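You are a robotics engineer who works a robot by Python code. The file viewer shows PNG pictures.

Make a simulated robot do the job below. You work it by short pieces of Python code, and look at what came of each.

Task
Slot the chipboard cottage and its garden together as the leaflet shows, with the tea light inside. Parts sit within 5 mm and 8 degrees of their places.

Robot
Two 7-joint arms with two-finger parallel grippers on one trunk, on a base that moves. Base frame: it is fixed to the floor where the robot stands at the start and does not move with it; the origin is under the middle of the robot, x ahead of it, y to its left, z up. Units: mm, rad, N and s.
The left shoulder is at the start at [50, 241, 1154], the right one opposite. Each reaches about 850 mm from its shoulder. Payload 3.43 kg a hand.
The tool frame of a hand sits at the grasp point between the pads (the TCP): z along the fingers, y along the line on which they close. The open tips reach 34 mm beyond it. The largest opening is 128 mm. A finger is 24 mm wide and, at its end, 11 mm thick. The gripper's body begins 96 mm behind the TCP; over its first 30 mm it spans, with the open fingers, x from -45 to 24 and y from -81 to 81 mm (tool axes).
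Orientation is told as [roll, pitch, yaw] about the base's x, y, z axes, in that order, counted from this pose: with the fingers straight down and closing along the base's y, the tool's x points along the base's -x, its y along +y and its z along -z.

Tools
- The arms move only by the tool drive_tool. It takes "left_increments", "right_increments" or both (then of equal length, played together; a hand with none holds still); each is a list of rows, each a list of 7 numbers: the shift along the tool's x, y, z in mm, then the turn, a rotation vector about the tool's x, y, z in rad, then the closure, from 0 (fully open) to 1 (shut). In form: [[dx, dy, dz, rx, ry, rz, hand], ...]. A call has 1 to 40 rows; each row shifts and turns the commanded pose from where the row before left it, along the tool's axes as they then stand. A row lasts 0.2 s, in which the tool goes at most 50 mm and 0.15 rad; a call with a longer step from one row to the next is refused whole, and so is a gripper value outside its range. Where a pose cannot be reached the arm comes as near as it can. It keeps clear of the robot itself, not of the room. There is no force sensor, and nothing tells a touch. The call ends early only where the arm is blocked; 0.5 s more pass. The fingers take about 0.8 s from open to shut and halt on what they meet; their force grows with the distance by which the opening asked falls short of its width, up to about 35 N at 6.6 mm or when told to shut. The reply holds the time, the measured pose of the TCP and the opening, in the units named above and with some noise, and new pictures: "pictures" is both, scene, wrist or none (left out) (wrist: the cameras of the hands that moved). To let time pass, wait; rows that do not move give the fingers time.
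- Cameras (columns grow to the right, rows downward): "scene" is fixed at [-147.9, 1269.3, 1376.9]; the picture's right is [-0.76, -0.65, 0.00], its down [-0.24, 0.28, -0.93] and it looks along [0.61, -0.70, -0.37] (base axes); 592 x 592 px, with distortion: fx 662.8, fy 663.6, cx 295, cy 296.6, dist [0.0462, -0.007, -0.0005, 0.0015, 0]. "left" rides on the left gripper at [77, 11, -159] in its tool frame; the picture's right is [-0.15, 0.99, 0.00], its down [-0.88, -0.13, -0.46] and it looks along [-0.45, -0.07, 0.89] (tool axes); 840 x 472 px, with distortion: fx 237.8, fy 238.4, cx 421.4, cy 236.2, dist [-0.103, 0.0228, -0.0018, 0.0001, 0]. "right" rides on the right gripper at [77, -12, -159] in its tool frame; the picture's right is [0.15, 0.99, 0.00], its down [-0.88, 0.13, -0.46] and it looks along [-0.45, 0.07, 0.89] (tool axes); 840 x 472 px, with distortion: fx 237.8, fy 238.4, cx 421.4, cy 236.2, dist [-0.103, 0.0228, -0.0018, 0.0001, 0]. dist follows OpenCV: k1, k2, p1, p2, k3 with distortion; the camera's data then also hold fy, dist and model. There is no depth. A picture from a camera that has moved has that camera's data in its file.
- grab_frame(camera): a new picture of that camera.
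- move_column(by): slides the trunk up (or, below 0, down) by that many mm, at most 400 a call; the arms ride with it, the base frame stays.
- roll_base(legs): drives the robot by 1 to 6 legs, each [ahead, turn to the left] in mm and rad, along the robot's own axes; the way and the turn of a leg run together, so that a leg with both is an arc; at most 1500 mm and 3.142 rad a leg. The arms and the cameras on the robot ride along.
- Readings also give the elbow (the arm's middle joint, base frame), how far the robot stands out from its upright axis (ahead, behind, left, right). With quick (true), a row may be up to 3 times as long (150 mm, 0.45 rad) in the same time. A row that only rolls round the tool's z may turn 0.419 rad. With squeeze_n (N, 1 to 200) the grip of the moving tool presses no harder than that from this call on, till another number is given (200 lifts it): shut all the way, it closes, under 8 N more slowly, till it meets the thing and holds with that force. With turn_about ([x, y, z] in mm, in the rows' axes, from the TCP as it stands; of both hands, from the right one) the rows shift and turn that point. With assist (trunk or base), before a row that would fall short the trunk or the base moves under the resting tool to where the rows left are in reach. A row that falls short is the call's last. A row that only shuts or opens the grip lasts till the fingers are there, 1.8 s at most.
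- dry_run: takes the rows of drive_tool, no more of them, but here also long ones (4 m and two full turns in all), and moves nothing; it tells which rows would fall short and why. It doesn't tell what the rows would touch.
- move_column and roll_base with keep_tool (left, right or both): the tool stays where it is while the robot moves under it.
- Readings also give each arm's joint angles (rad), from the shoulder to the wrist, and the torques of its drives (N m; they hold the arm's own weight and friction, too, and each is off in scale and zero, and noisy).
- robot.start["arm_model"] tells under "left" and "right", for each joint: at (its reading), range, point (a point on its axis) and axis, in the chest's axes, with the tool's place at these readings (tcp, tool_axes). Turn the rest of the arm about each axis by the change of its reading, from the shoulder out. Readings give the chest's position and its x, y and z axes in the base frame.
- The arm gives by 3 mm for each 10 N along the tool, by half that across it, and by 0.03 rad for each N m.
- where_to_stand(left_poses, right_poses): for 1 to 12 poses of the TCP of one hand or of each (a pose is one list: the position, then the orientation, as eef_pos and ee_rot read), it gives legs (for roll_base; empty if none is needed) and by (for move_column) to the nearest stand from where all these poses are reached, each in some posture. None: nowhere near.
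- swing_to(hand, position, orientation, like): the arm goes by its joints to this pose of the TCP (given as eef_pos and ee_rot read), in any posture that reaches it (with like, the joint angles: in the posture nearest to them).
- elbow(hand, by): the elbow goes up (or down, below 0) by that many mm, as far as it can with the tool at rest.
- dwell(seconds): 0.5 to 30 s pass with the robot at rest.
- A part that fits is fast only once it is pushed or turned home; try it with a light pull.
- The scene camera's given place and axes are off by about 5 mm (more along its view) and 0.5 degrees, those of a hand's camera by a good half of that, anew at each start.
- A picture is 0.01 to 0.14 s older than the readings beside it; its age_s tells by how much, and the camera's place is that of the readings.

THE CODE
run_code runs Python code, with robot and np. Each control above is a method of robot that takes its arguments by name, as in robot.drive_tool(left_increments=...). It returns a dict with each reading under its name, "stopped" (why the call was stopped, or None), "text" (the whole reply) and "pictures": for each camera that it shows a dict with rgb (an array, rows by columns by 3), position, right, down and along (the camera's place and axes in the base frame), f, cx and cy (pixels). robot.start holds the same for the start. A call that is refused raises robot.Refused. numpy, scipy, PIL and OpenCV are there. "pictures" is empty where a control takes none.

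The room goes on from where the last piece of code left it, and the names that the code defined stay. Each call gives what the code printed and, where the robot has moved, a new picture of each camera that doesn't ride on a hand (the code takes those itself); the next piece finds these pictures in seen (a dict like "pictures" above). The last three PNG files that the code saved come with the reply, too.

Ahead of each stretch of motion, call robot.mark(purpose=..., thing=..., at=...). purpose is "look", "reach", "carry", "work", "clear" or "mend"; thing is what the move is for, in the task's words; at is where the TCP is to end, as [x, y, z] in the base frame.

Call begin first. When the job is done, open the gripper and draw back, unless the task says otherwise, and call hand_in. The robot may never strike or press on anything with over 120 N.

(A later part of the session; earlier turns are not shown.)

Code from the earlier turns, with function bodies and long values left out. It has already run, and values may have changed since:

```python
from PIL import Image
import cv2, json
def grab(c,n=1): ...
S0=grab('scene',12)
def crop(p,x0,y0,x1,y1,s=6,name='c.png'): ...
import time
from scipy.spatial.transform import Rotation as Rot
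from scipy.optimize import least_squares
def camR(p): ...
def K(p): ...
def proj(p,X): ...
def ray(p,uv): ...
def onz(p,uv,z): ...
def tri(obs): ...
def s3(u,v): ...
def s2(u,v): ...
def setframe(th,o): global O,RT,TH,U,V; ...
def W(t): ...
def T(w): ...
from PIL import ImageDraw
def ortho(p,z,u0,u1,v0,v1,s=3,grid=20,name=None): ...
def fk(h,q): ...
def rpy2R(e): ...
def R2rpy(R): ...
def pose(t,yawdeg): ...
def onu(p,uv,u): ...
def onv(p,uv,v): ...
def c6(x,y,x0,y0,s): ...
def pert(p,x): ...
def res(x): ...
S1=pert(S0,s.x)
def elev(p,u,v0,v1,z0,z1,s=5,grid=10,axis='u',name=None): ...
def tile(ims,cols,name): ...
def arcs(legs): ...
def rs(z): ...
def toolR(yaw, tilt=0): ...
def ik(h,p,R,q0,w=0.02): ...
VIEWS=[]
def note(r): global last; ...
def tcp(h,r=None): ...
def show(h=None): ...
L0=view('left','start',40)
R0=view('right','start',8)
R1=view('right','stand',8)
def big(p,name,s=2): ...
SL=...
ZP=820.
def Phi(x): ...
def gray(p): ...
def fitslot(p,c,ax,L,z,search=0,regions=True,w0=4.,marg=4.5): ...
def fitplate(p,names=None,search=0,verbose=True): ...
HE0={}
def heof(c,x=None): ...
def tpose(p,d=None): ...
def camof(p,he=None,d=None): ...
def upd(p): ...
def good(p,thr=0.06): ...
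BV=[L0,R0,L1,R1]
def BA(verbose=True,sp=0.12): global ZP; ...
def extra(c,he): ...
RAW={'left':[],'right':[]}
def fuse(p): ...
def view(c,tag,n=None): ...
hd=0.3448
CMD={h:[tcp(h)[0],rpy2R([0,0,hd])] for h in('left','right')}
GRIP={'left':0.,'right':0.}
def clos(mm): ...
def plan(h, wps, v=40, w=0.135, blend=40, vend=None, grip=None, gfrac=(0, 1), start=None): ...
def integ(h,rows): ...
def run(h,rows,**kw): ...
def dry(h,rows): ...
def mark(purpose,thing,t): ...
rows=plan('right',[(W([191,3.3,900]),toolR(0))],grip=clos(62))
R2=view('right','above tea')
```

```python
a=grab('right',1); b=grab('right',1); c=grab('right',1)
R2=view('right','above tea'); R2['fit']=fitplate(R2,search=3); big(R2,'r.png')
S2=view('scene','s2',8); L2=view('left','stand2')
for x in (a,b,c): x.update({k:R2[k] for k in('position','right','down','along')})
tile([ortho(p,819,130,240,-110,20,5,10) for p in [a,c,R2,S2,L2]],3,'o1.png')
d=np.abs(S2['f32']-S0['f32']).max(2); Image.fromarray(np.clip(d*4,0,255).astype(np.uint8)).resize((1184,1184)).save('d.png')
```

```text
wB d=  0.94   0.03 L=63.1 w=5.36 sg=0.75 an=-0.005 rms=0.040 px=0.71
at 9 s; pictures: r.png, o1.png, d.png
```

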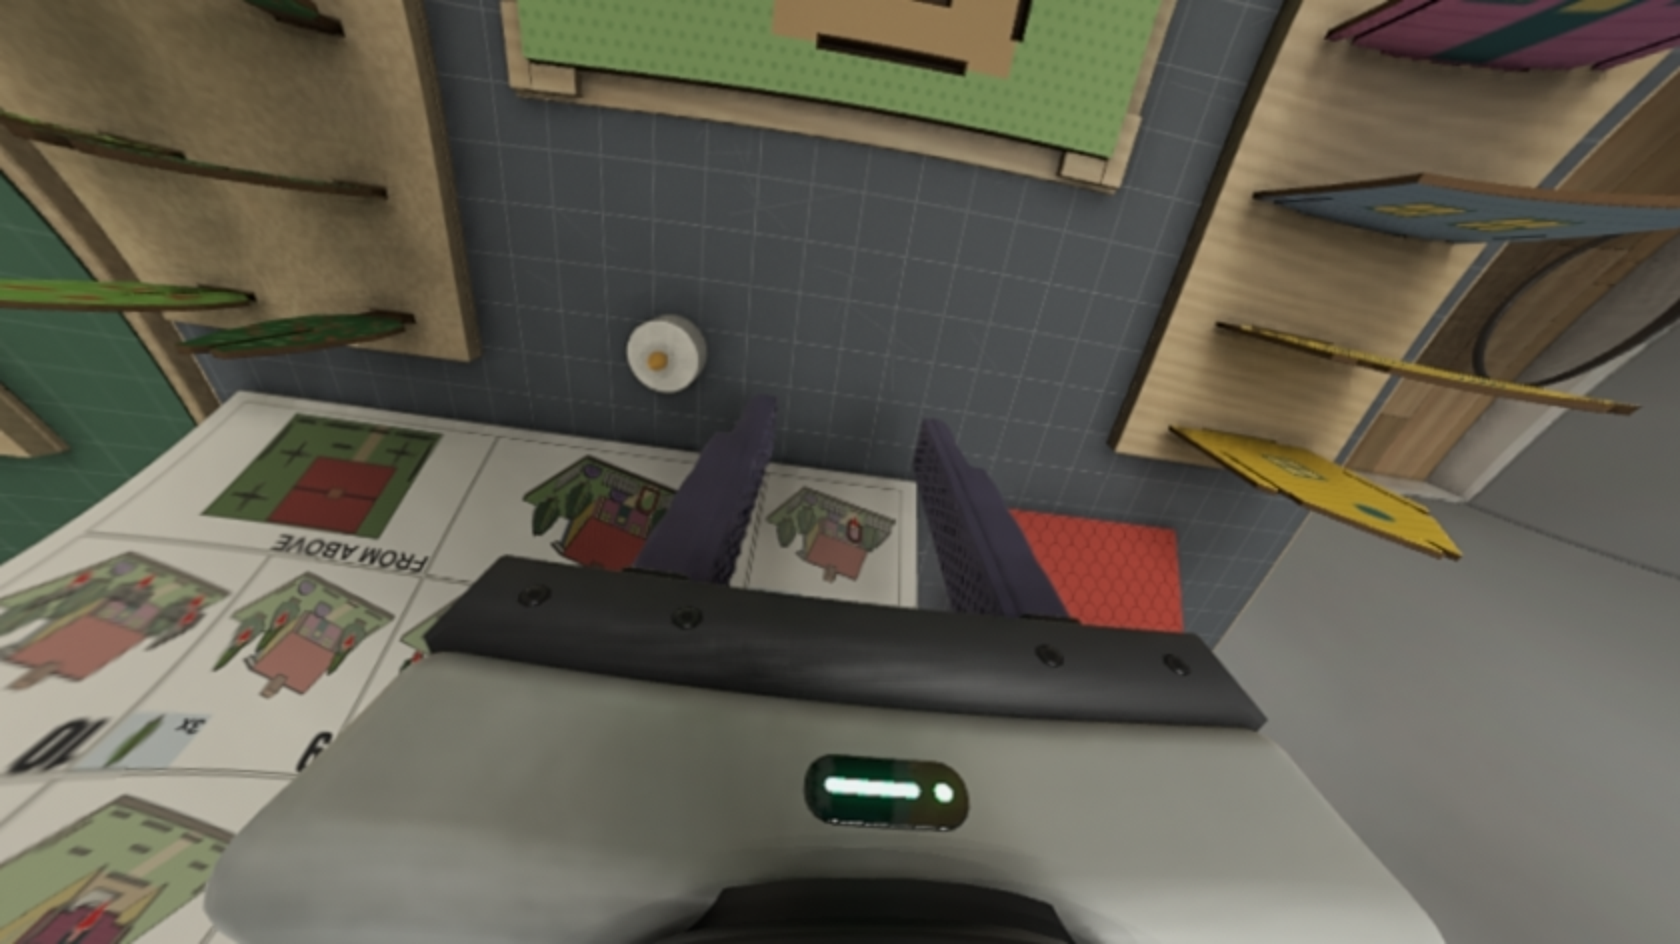

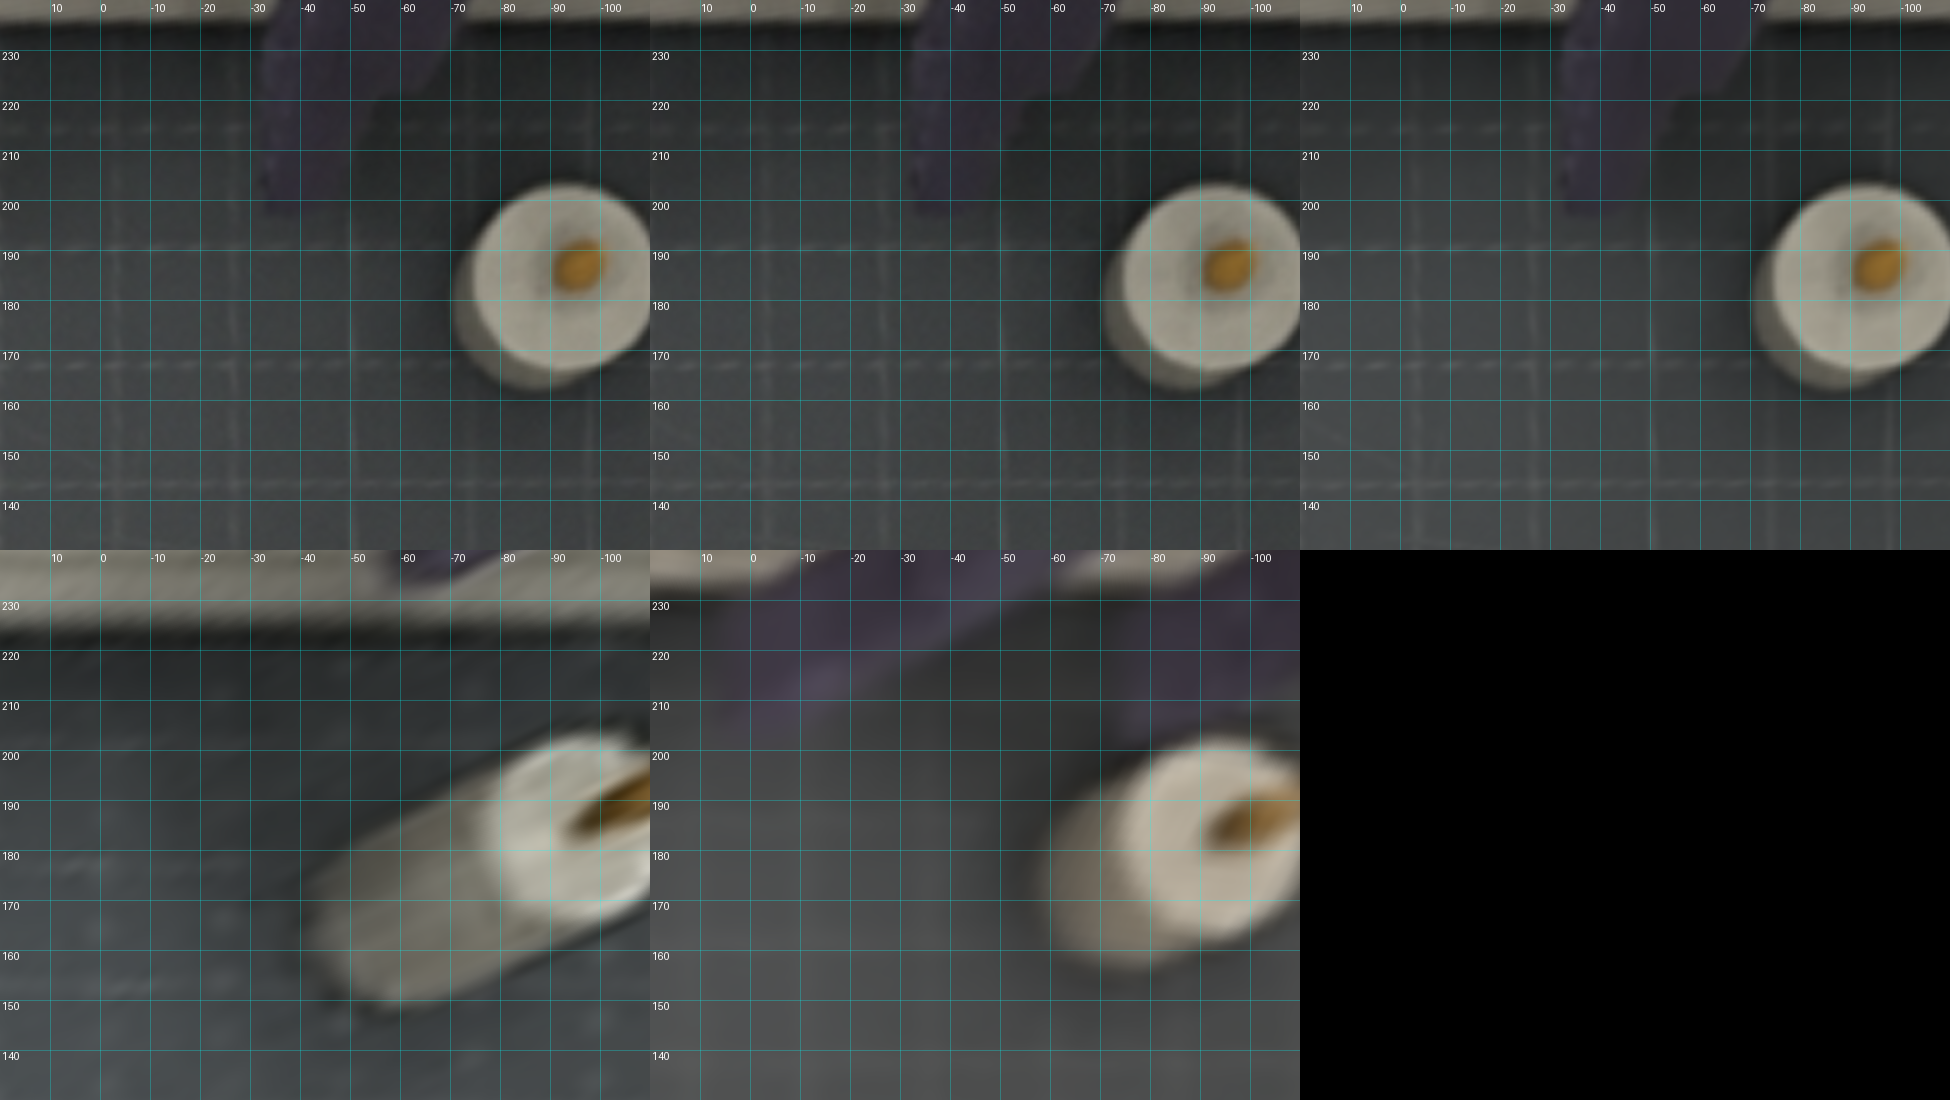

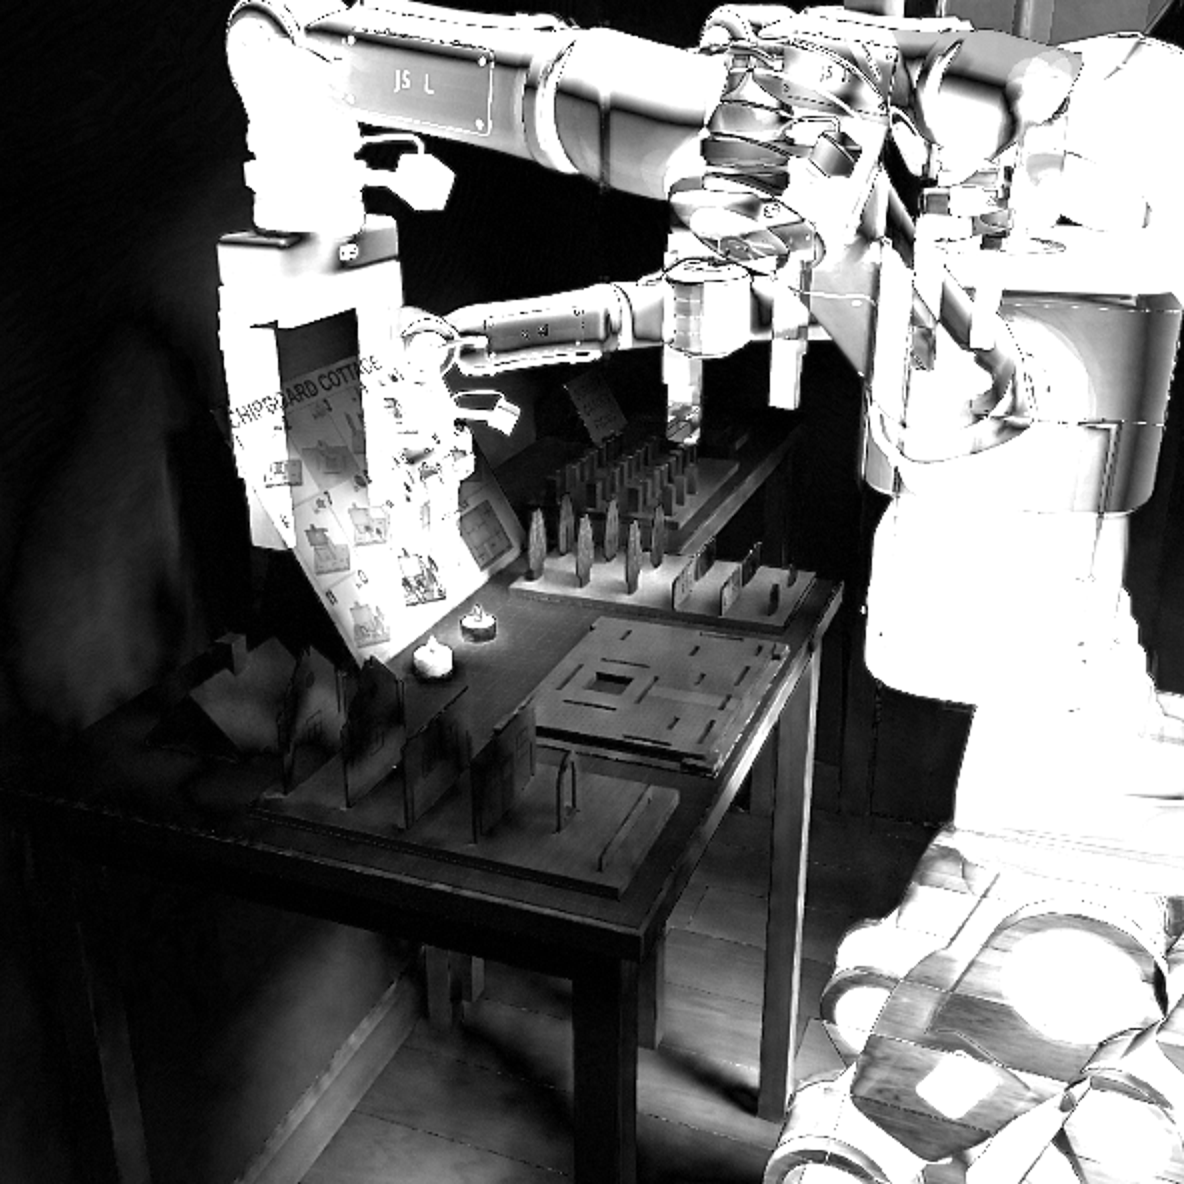

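```python
def toolcam(p,he=None):
    t,Rc=heof(p['name'],he); q={k:p[k] for k in('f','fy','cx','cy','dist')}; q['position']=t; q['right'],q['down'],q['along']=Rc; return q
def zoom(p,x0,y0,x1,y1,s=10,lines=(),gam=1,pts=()):
    x0,y0,x1,y1=map(int,(x0,y0,x1,y1))
    X,Y=np.meshgrid((np.arange((x1-x0)*s)+.5)/s-.5+x0,(np.arange((y1-y0)*s)+.5)/s-.5+y0)
    a=cv2.remap(p['f32'],X.astype(np.float32),Y.astype(np.float32),cv2.INTER_CUBIC)
    a=255*np.clip(a/255,0,1)**(1/gam)
    im=Image.fromarray(a.astype(np.uint8)); d=ImageDraw.Draw(im,'RGBA')
    for L in lines:
        col=(255,0,0,170)
        if isinstance(L,tuple): L,col=L
        d.line([((u-x0+.5)*s,(v-y0+.5)*s) for u,v in L],fill=col,width=1)
    for u,v in pts:
        x,y=(u-x0+.5)*s,(v-y0+.5)*s; d.ellipse([x-2,y-2,x+2,y+2],fill=(0,255,255,255))
    st=10 if s>=5 else 20
    for x in range(-(-x0//st)*st,x1,st): d.text(((x-x0+.5)*s,0),'|%d'%x,fill=(255,255,0,255))
    for y in range(-(-y0//st)*st,y1,st): d.text((0,(y-y0+.5)*s-5),'-%d'%y,fill=(255,255,0,255))
    return im
def dens(P,n=8):
    P=np.array(P,float); return np.concatenate([np.linspace(a,b,n) for a,b in zip(P[:-1],P[1:])])
def fingerlines(p,o=None):
    o=p['open'] if o is None else o; q=toolcam(p); L=[]
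    for sg in(-1,1):
        y=sg*o/2
        L.append(proj(q,dens([[12,y,-60],[12,y,34],[-12,y,34],[-12,y,-60]])))
        L.append(proj(q,dens([[12,y,34],[12,y+sg*11,34],[12,y+sg*11,0]])))
    return L
tile([zoom(R1,290,180,370,260,9,fingerlines(R1),1.8),zoom(R1,475,200,555,280,9,fingerlines(R1),1.8),zoom(R2,335,185,415,265,9,fingerlines(R2),1.8),zoom(R2,440,195,520,275,9,fingerlines(R2),1.8)],2,'f.png')
tile([zoom(R2,395,0,525,45,12,gam=1.5),zoom(R2,600,75,730,125,12,gam=1.5),zoom(R2,700,160,830,215,12,gam=1.5)],1,'z.png')
Image.fromarray(R2['rgb'][185:472,0:470]).rotate(180).resize((1880,1148),Image.BICUBIC).save('leaf.png')
```

```text
at 9 s; pictures: f.png, z.png, leaf.png
```

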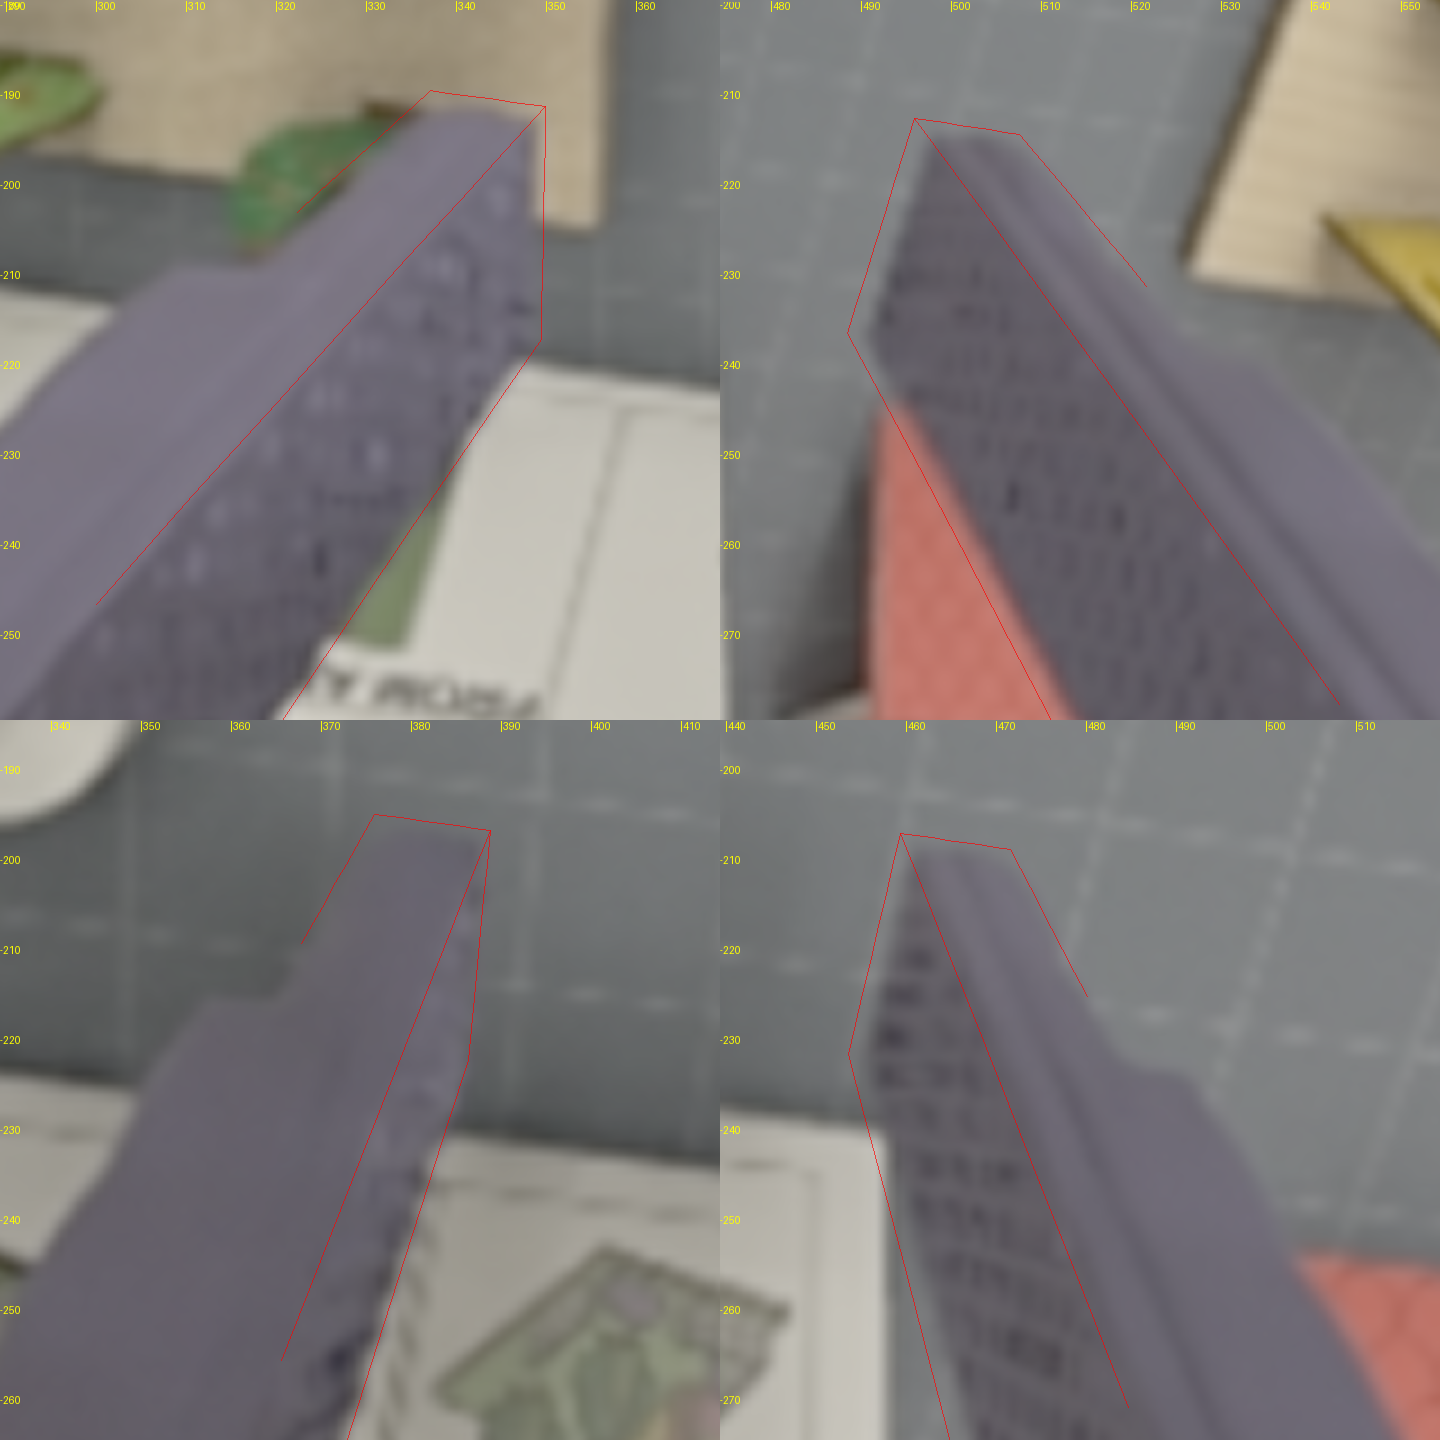

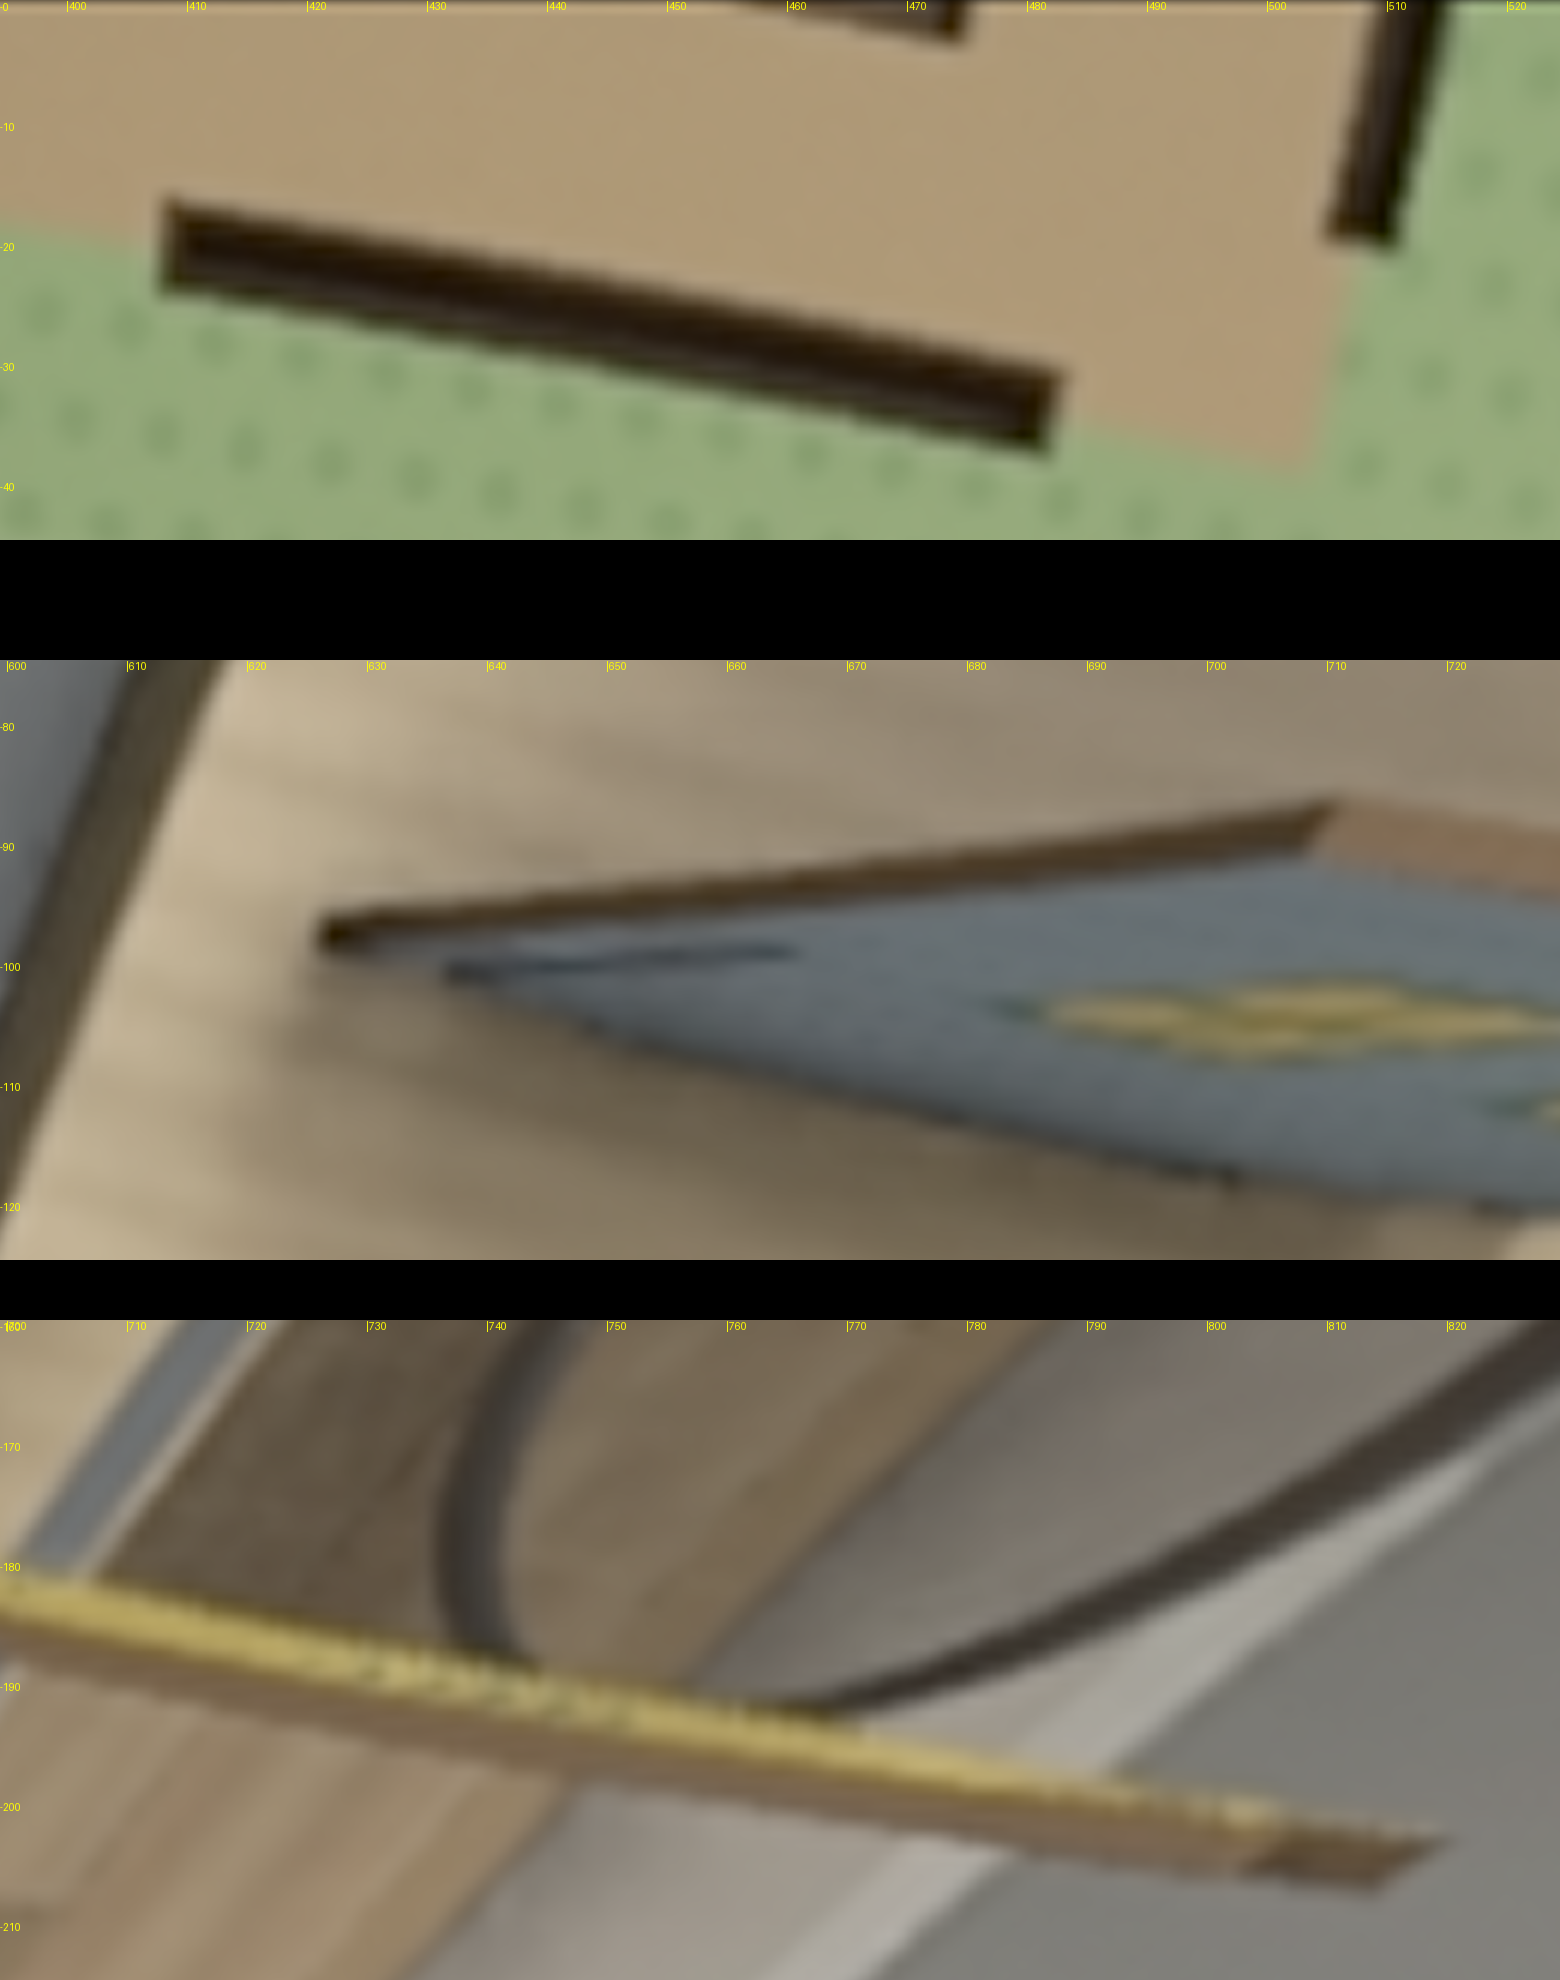

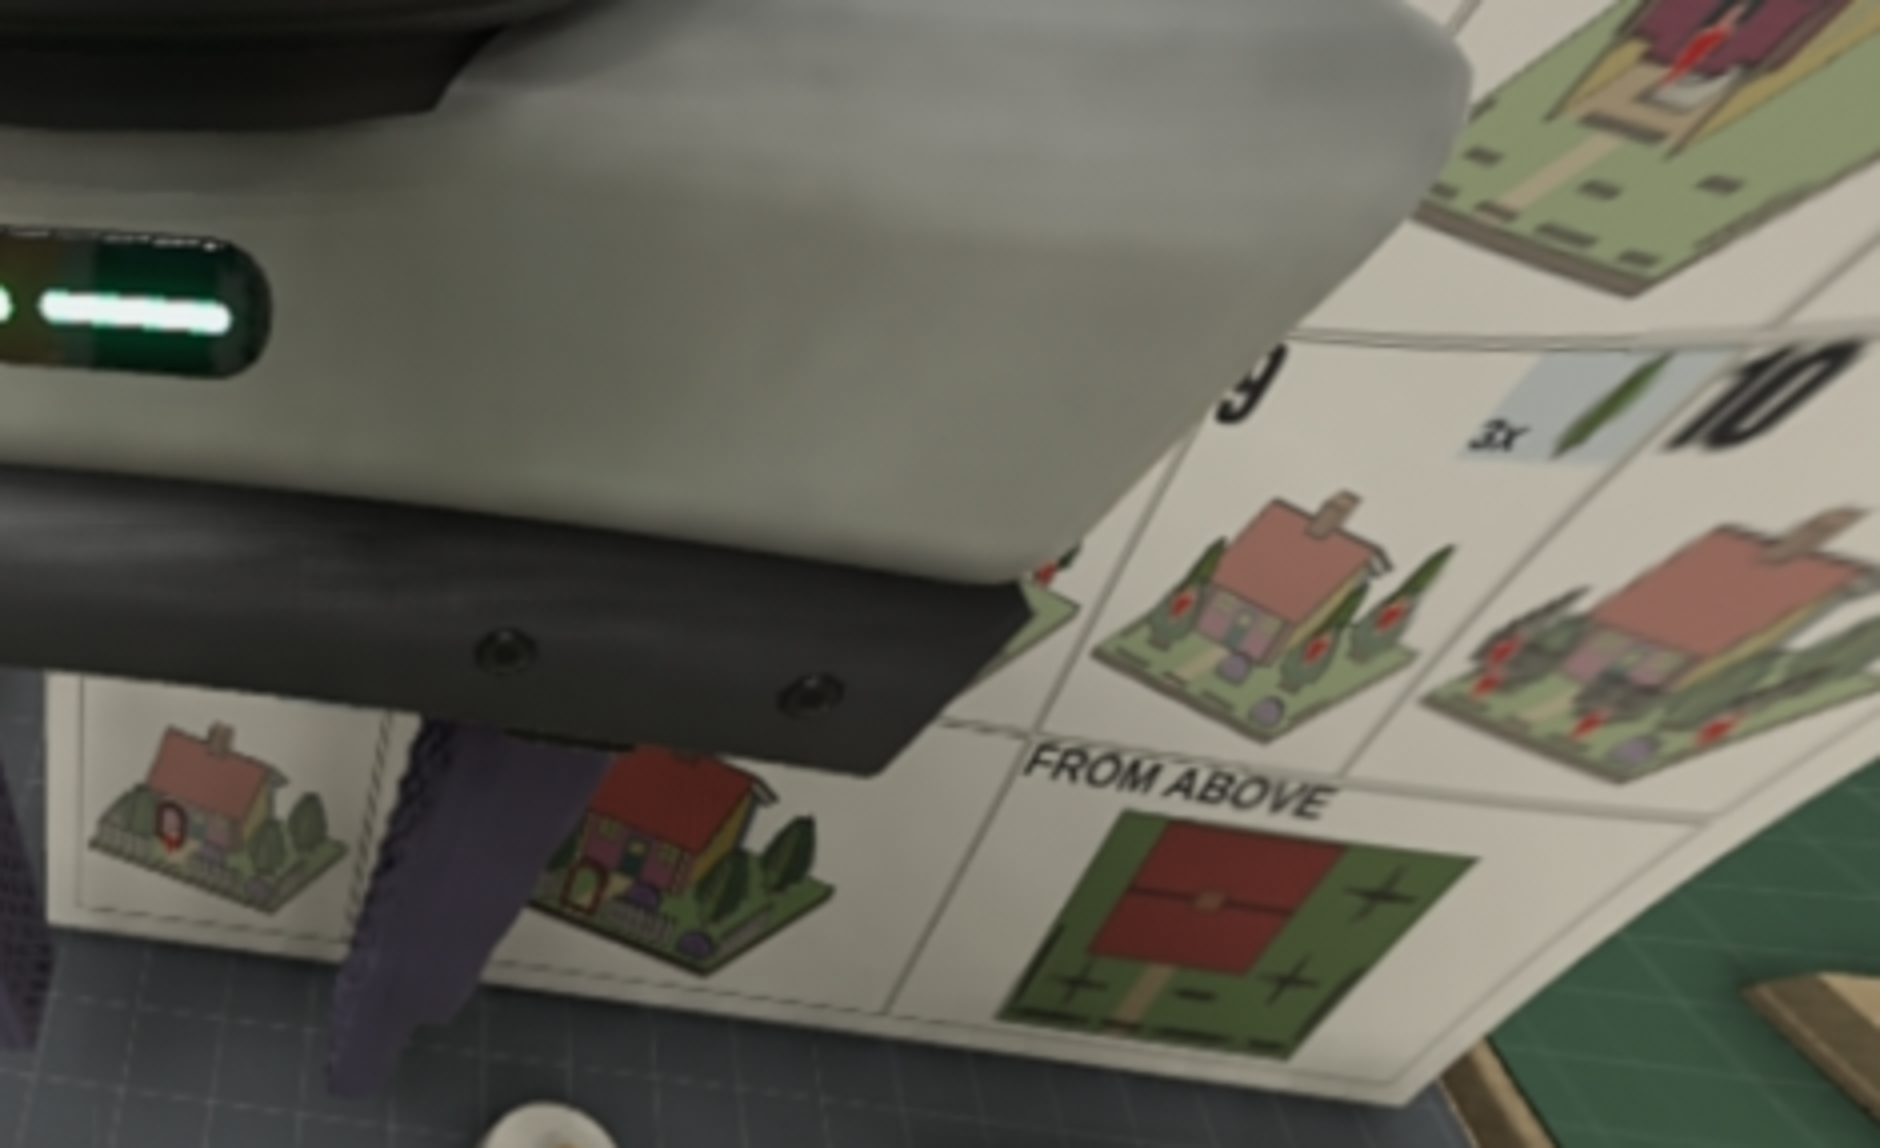

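```python
BV.append(R2); R2['obs']={'wB':R2['fit']['wB']['uv']}
def calscene(p):
    for it in range(2):
        p['fit']=fitplate(p,search=0,verbose=False)
        ks=[k for k,f in p['fit'].items() if f['rms']<0.09 and SL[k][2]==1 or (f['rms']<0.12 and k in('gL','gR','fL'))]
        X=W([[*SL[k][:2],ZP] for k in ks]); uv=np.array([p['fit'][k]['uv'] for k in ks])
        s=least_squares(lambda x:np.r_[((proj(pert(S0,x),X)-uv)/0.15).ravel(),x[:3]/5,x[3:]/0.009],np.zeros(6),loss='soft_l1')
        q=pert(S0,s.x)
        for k in('position','right','down','along'): p[k]=q[k]; S1[k]=q[k]
    print(ks,s.x*[1,1,1,1e3,1e3,1e3],(s.fun[:-6]*.15).std())
for k in('position','right','down','along'): S2[k]=S1[k].copy()
S2['position']=S2['position']-[0,0,4.3]
calscene(S2)
def fingerbox(h,q,pose=None,o=None):
    tp,tR=pose or tcp(h); o=last[h+'_opening'] if o is None else o; L=[]
    for sg in(-1,1):
        a,b=sg*o/2,sg*(o/2+11)
        L.append(proj(q,dens([[12,a,34],[12,b,34],[-12,b,34],[-12,a,34],[12,a,34]])@tR.T+tp))
        for x in(-12,12):
            for y in(a,b): L.append(proj(q,dens([[x,y,34],[x,y,10]])@tR.T+tp))
    return L
tile([zoom(S2,190,280,250,330,14,fingerbox('right',S2),1.5),zoom(S2,110,225,215,285,8,fingerbox('left',S2),1.5),zoom(S0,325,185,410,230,10,[proj(S2,np.array([[429,418,1146.5-34]]))]+fingerbox('left',S2,tpose(L0),128),1.5),zoom(S0,445,155,505,195,14,fingerbox('right',S2,tpose(R0),128),1.5)],2,'f.png')
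```

```text
['gL', 'gR', 'wF', 'wB', 'fFL', 'b1', 't1', 't2', 't3'] [-7.36  6.9   6.55  7.15  3.21 -3.51] 0.05029556389376106
at 9 s; pictures: f.png
```

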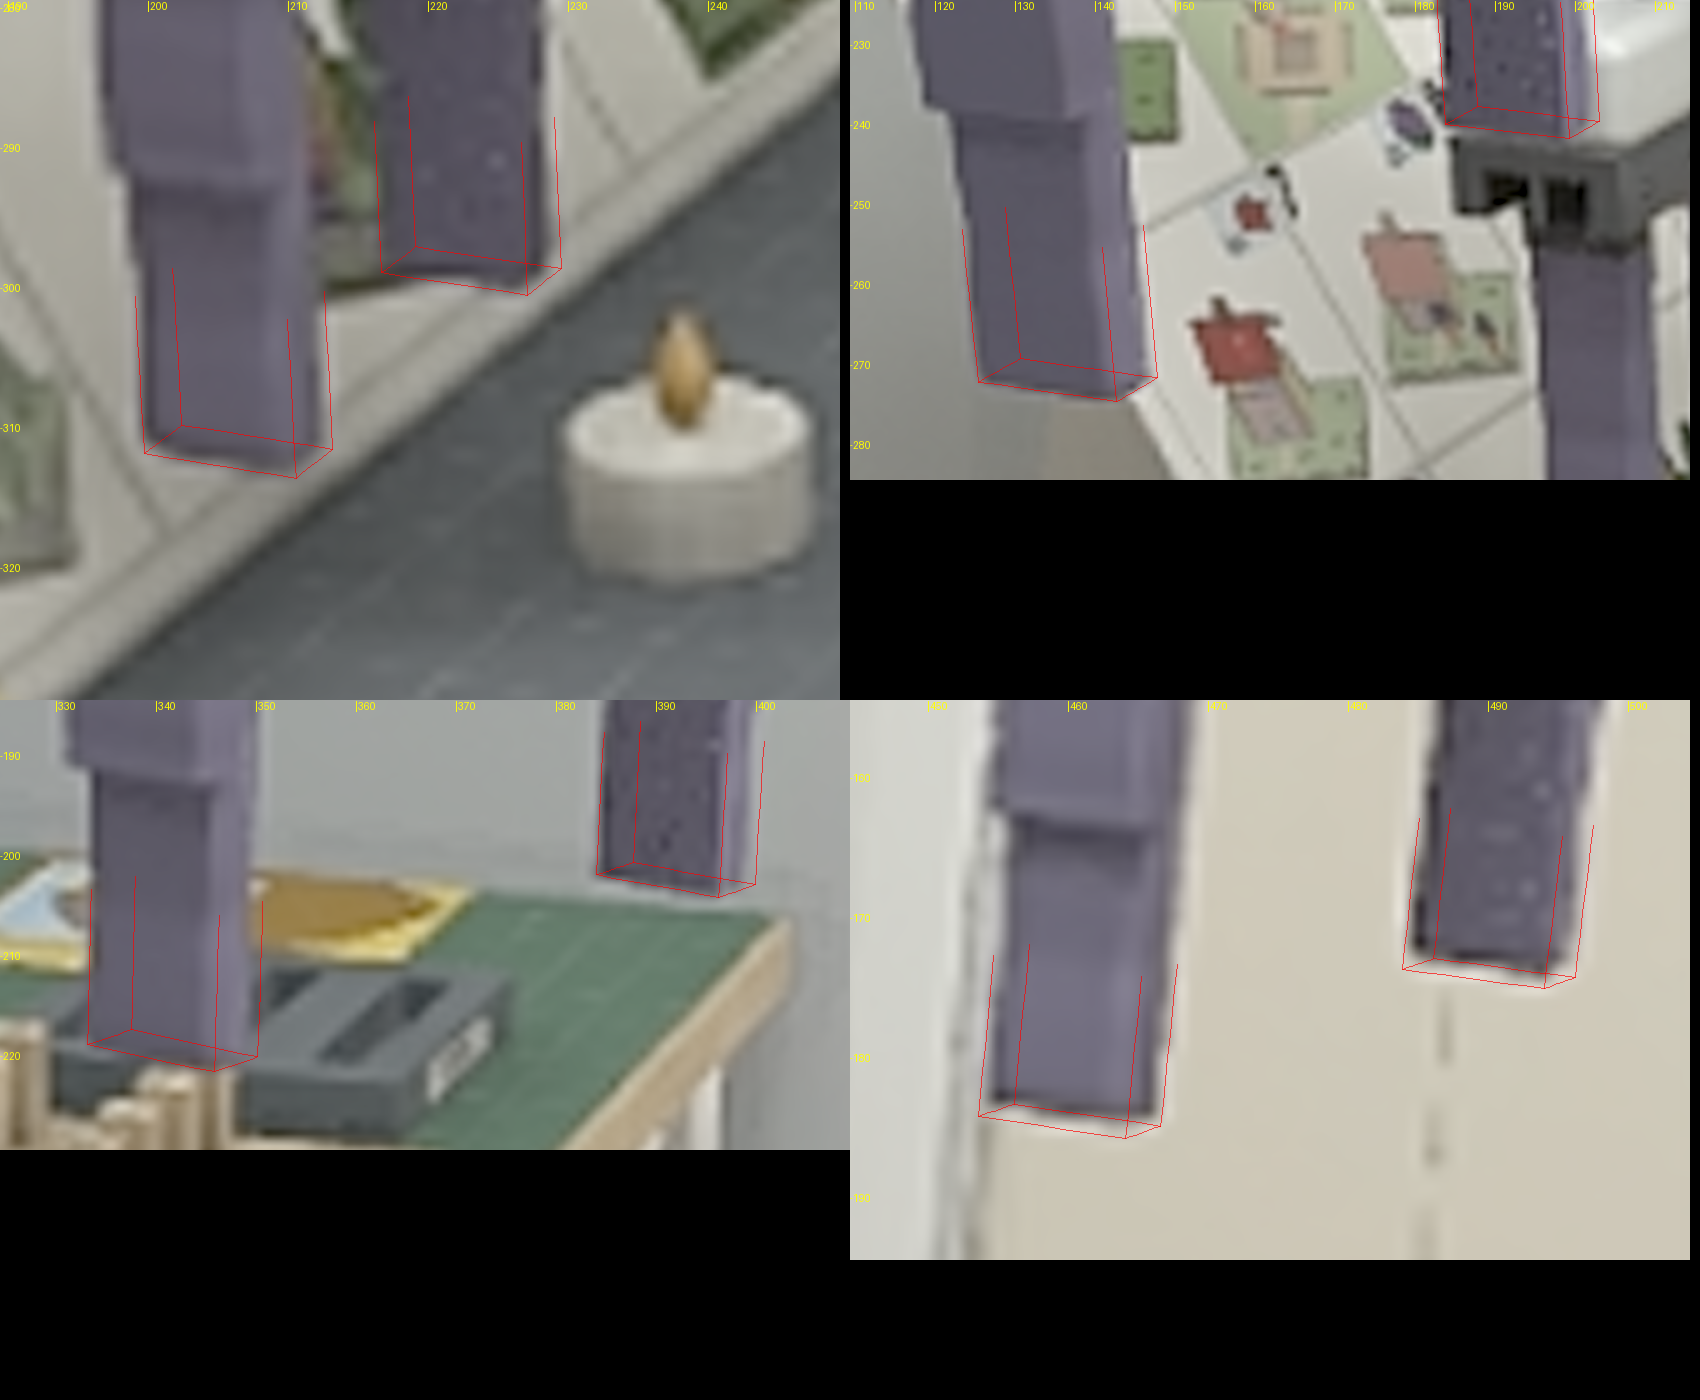

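```python
mark('reach','tea light',[184.5,-93.5,847])
rows=plan('right',[(W([184.5,-93,890]),toolR(0)),(W([184.5,-93,847.3]),toolR(0))],v=30,blend=30,grip=clos(56))
run('right',rows)
time.sleep(0.3)
R3=view('right','at tea'); S3=view('scene','s3'); 
tile([ortho(R3,820,140,230,-140,-50,8,10),zoom(S3,205,280,270,330,12,fingerbox('right',S3),1.5)],2,'f.png'); big(R3,'r.png')
```

```text
meas-cmd [-1.09 -0.64 -0.8 ] rot mrad [-2.  -2.   2.4]
right T [183.41 -93.64 846.5 ] rpy [-0.11 -0.11  0.14] open 60.4 q [ 1.47  0.2  -1.65  1.03 -1.61  1.44 -2.3 ] tq [15.51  0.13  6.47  0.68  0.08 -0.23  0.01]
t 11.2 stopped None
at 11 s; pictures: scene, f.png, r.png
```

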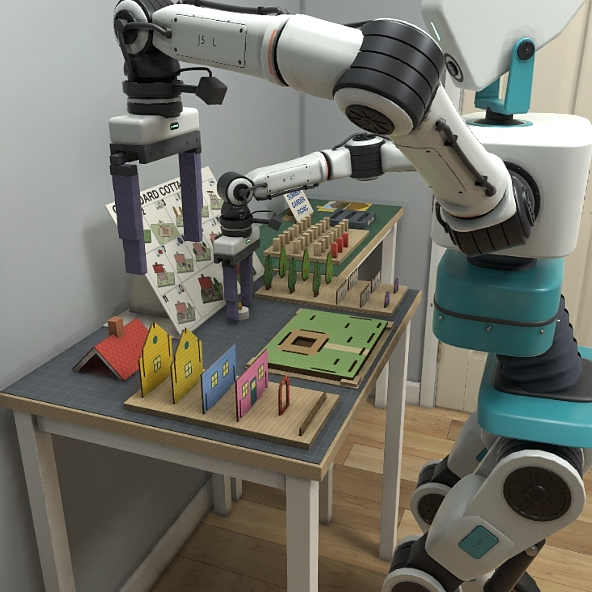

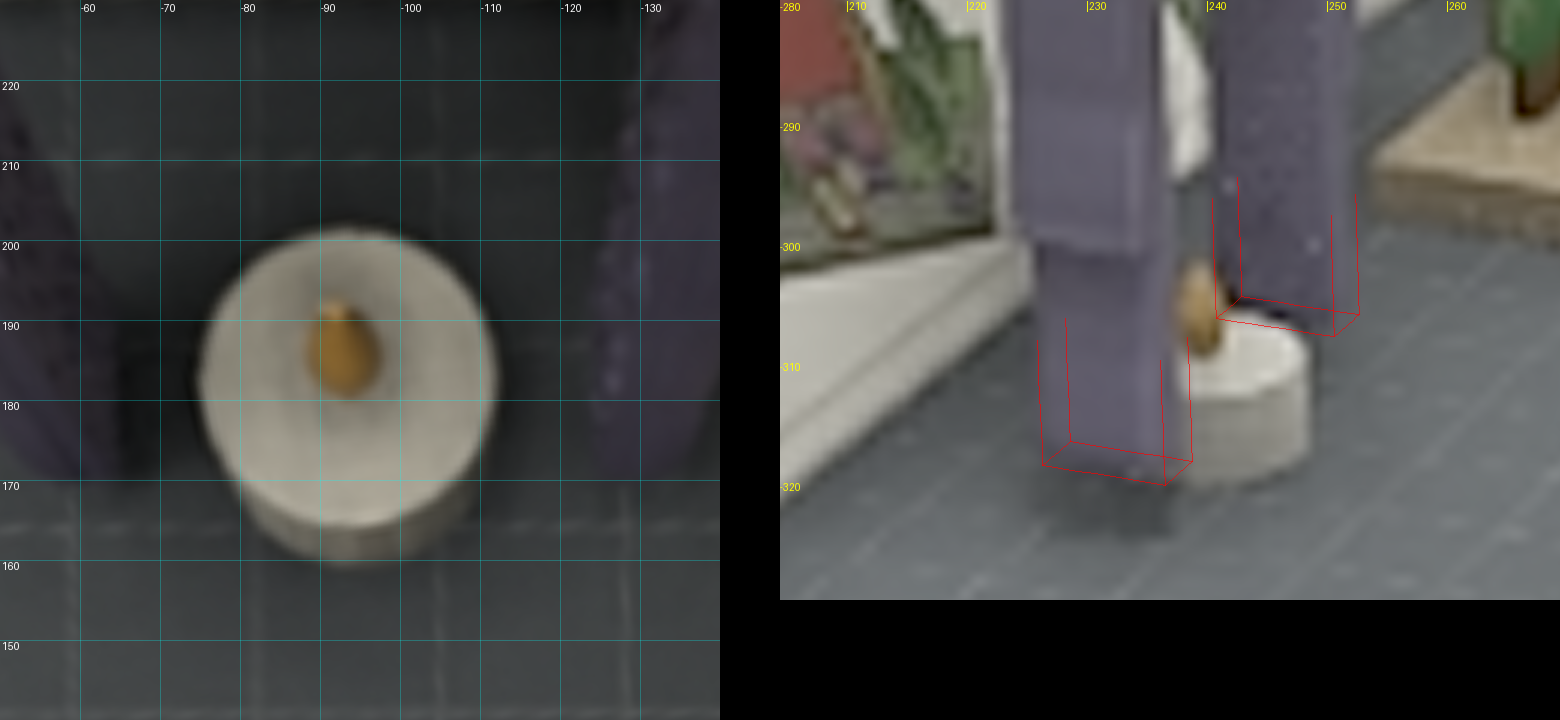

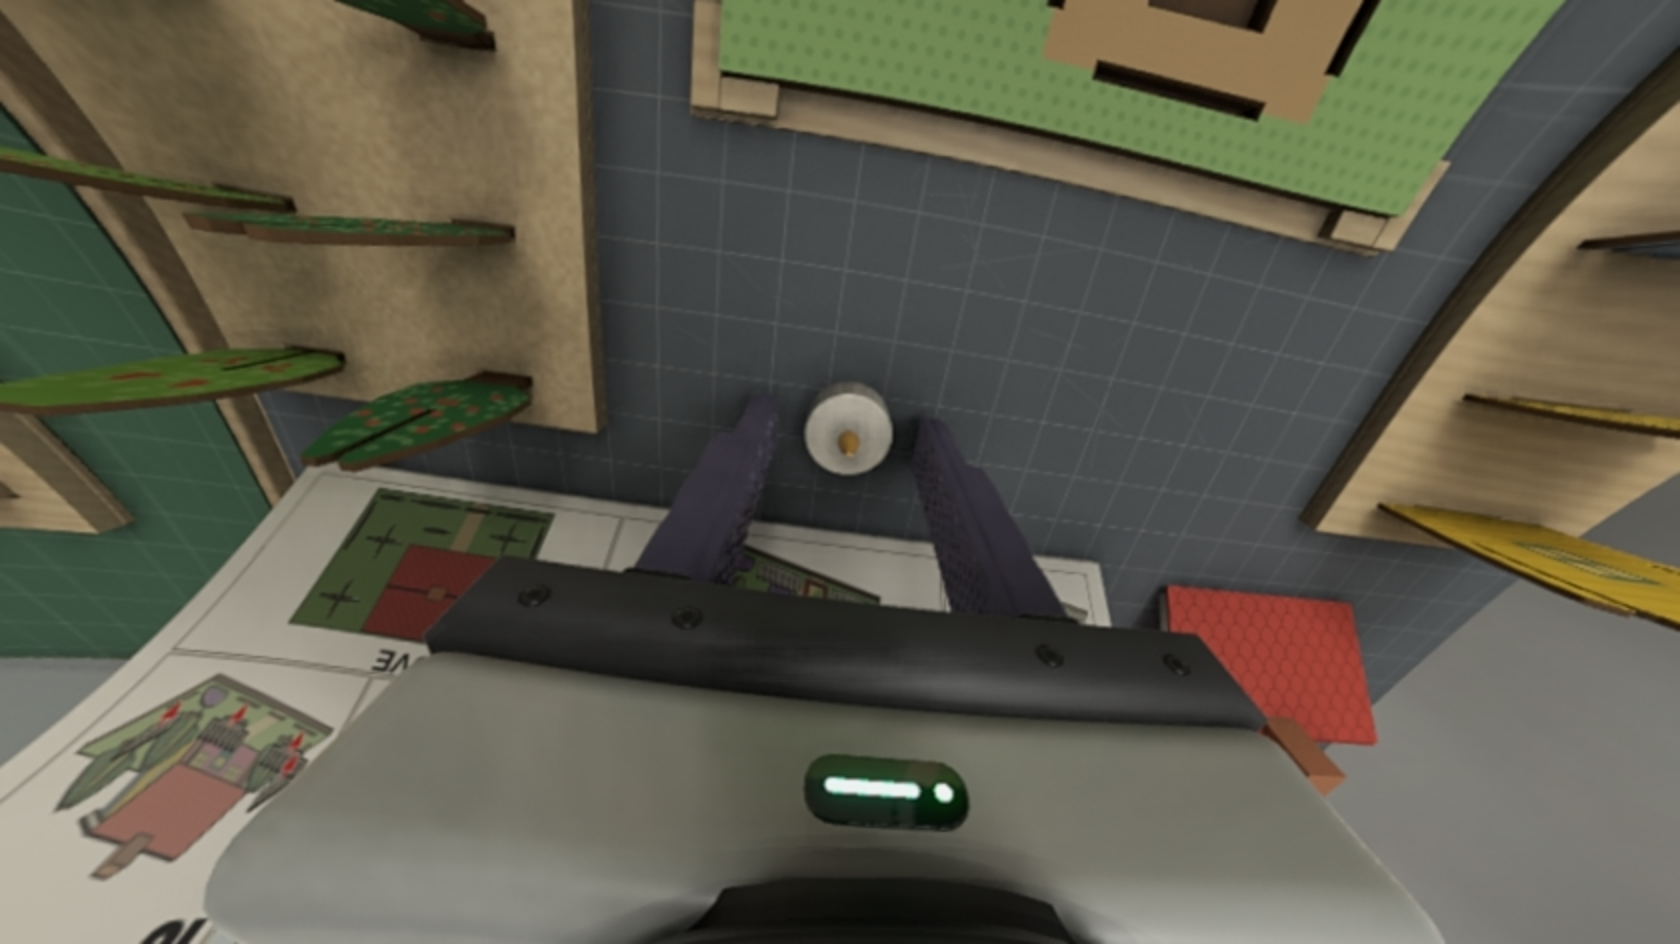

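```python
_plan=plan
def plan(h,wps,grip=None,gat=0.,**kw):
    rows=_plan(h,wps,**kw)
    if grip is not None:
        for j,r in enumerate(rows):
            if j>=gat*len(rows): r[6]=float(grip)
    return rows
def setgrip(h,c,**kw): return run(h,[[0,0,0,0,0,0,float(c)]],**kw)
setgrip('right',1,squeeze_n=18)
if 30<last['right_opening']<42:
    mark('carry','tea light',[0.8,-0.6,851.5])
    rows=plan('right',[(W([184.5,-93,888]),toolR(0)),(W([2,0,888]),toolR(0)),(W([2,0,866]),toolR(0))],v=38,blend=36)
    run('right',rows); time.sleep(0.3)
    R4=view('right','tea hover'); R4['fit']=fitplate(R4,search=2); big(R4,'r.png')
```

```text
meas-cmd [-1.18 -0.61 -0.9 ] rot mrad [ 0.   -2.    2.41]
right T [183.32 -93.61 846.4 ] rpy [ 0.   -0.11  0.14] open 35.1 q [ 1.47  0.2  -1.65  1.03 -1.61  1.44 -2.3 ] tq [15.77 -0.21  6.81  0.62  0.14 -0.23 -0.02]
t 12.5 stopped None
  meas-cmd [-1.29  0.81  0.4 ] rot mrad [ 0.   -2.    2.41]
right T [  0.71   0.81 866.4 ] rpy [ 0.   -0.11  0.14] open 35.1 q [ 1.51  0.18 -1.68  1.71 -1.65  1.46 -1.6 ] tq [11.84 -0.92  7.85  0.71  0.17 -0.26 -0.05]
t 14.8 stopped None
   gL d=  3.28   1.12 L=57.0 w=5.34 sg=0.83 an=0.008 rms=0.254 px=0.99
   gR d=  1.94   0.45 L=53.6 w=5.57 sg=0.66 an=0.002 rms=0.210 px=0.94
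   wF d=  1.06   0.75 L=63.5 w=5.22 sg=0.94 an=-0.003 rms=0.067 px=0.86
   wB d=  1.72   2.16 L=71.1 w=5.15 sg=0.88 an=-0.018 rms=0.305 px=1.17
   fL d=  0.73   1.21 L=47.3 w=5.30 sg=0.71 an=0.003 rms=0.048 px=0.94
   fR d=  0.97   0.06 L=47.4 w=5.29 sg=0.80 an=0.001 rms=0.052 px=0.88
  fFL d=  0.59   1.04 L=47.3 w=5.31 sg=0.85 an=-0.003 rms=0.065 px=0.68
  fFR d=  0.73   0.29 L=47.3 w=5.38 sg=0.76 an=-0.003 rms=0.060 px=0.65
 arch d=  0.60   0.72 L=33.3 w=5.39 sg=0.81 an=-0.004 rms=0.067 px=0.67
   b1 d=  0.89   0.49 L=27.3 w=5.24 sg=0.76 an=-0.007 rms=0.056 px=0.74
   b2 d=  0.82   0.18 L=27.2 w=5.38 sg=0.76 an=-0.005 rms=0.050 px=0.64
   t1 d=  0.76   1.06 L=25.2 w=5.32 sg=0.93 an=-0.003 rms=0.075 px=0.76
   t2 d=  0.98   0.40 L=25.3 w=5.30 sg=0.75 an=-0.000 rms=0.052 px=0.80
   t3 d=  1.55   0.30 L=25.2 w=5.45 sg=0.70 an=0.000 rms=0.056 px=1.09
at 15 s; pictures: scene, r.png
```

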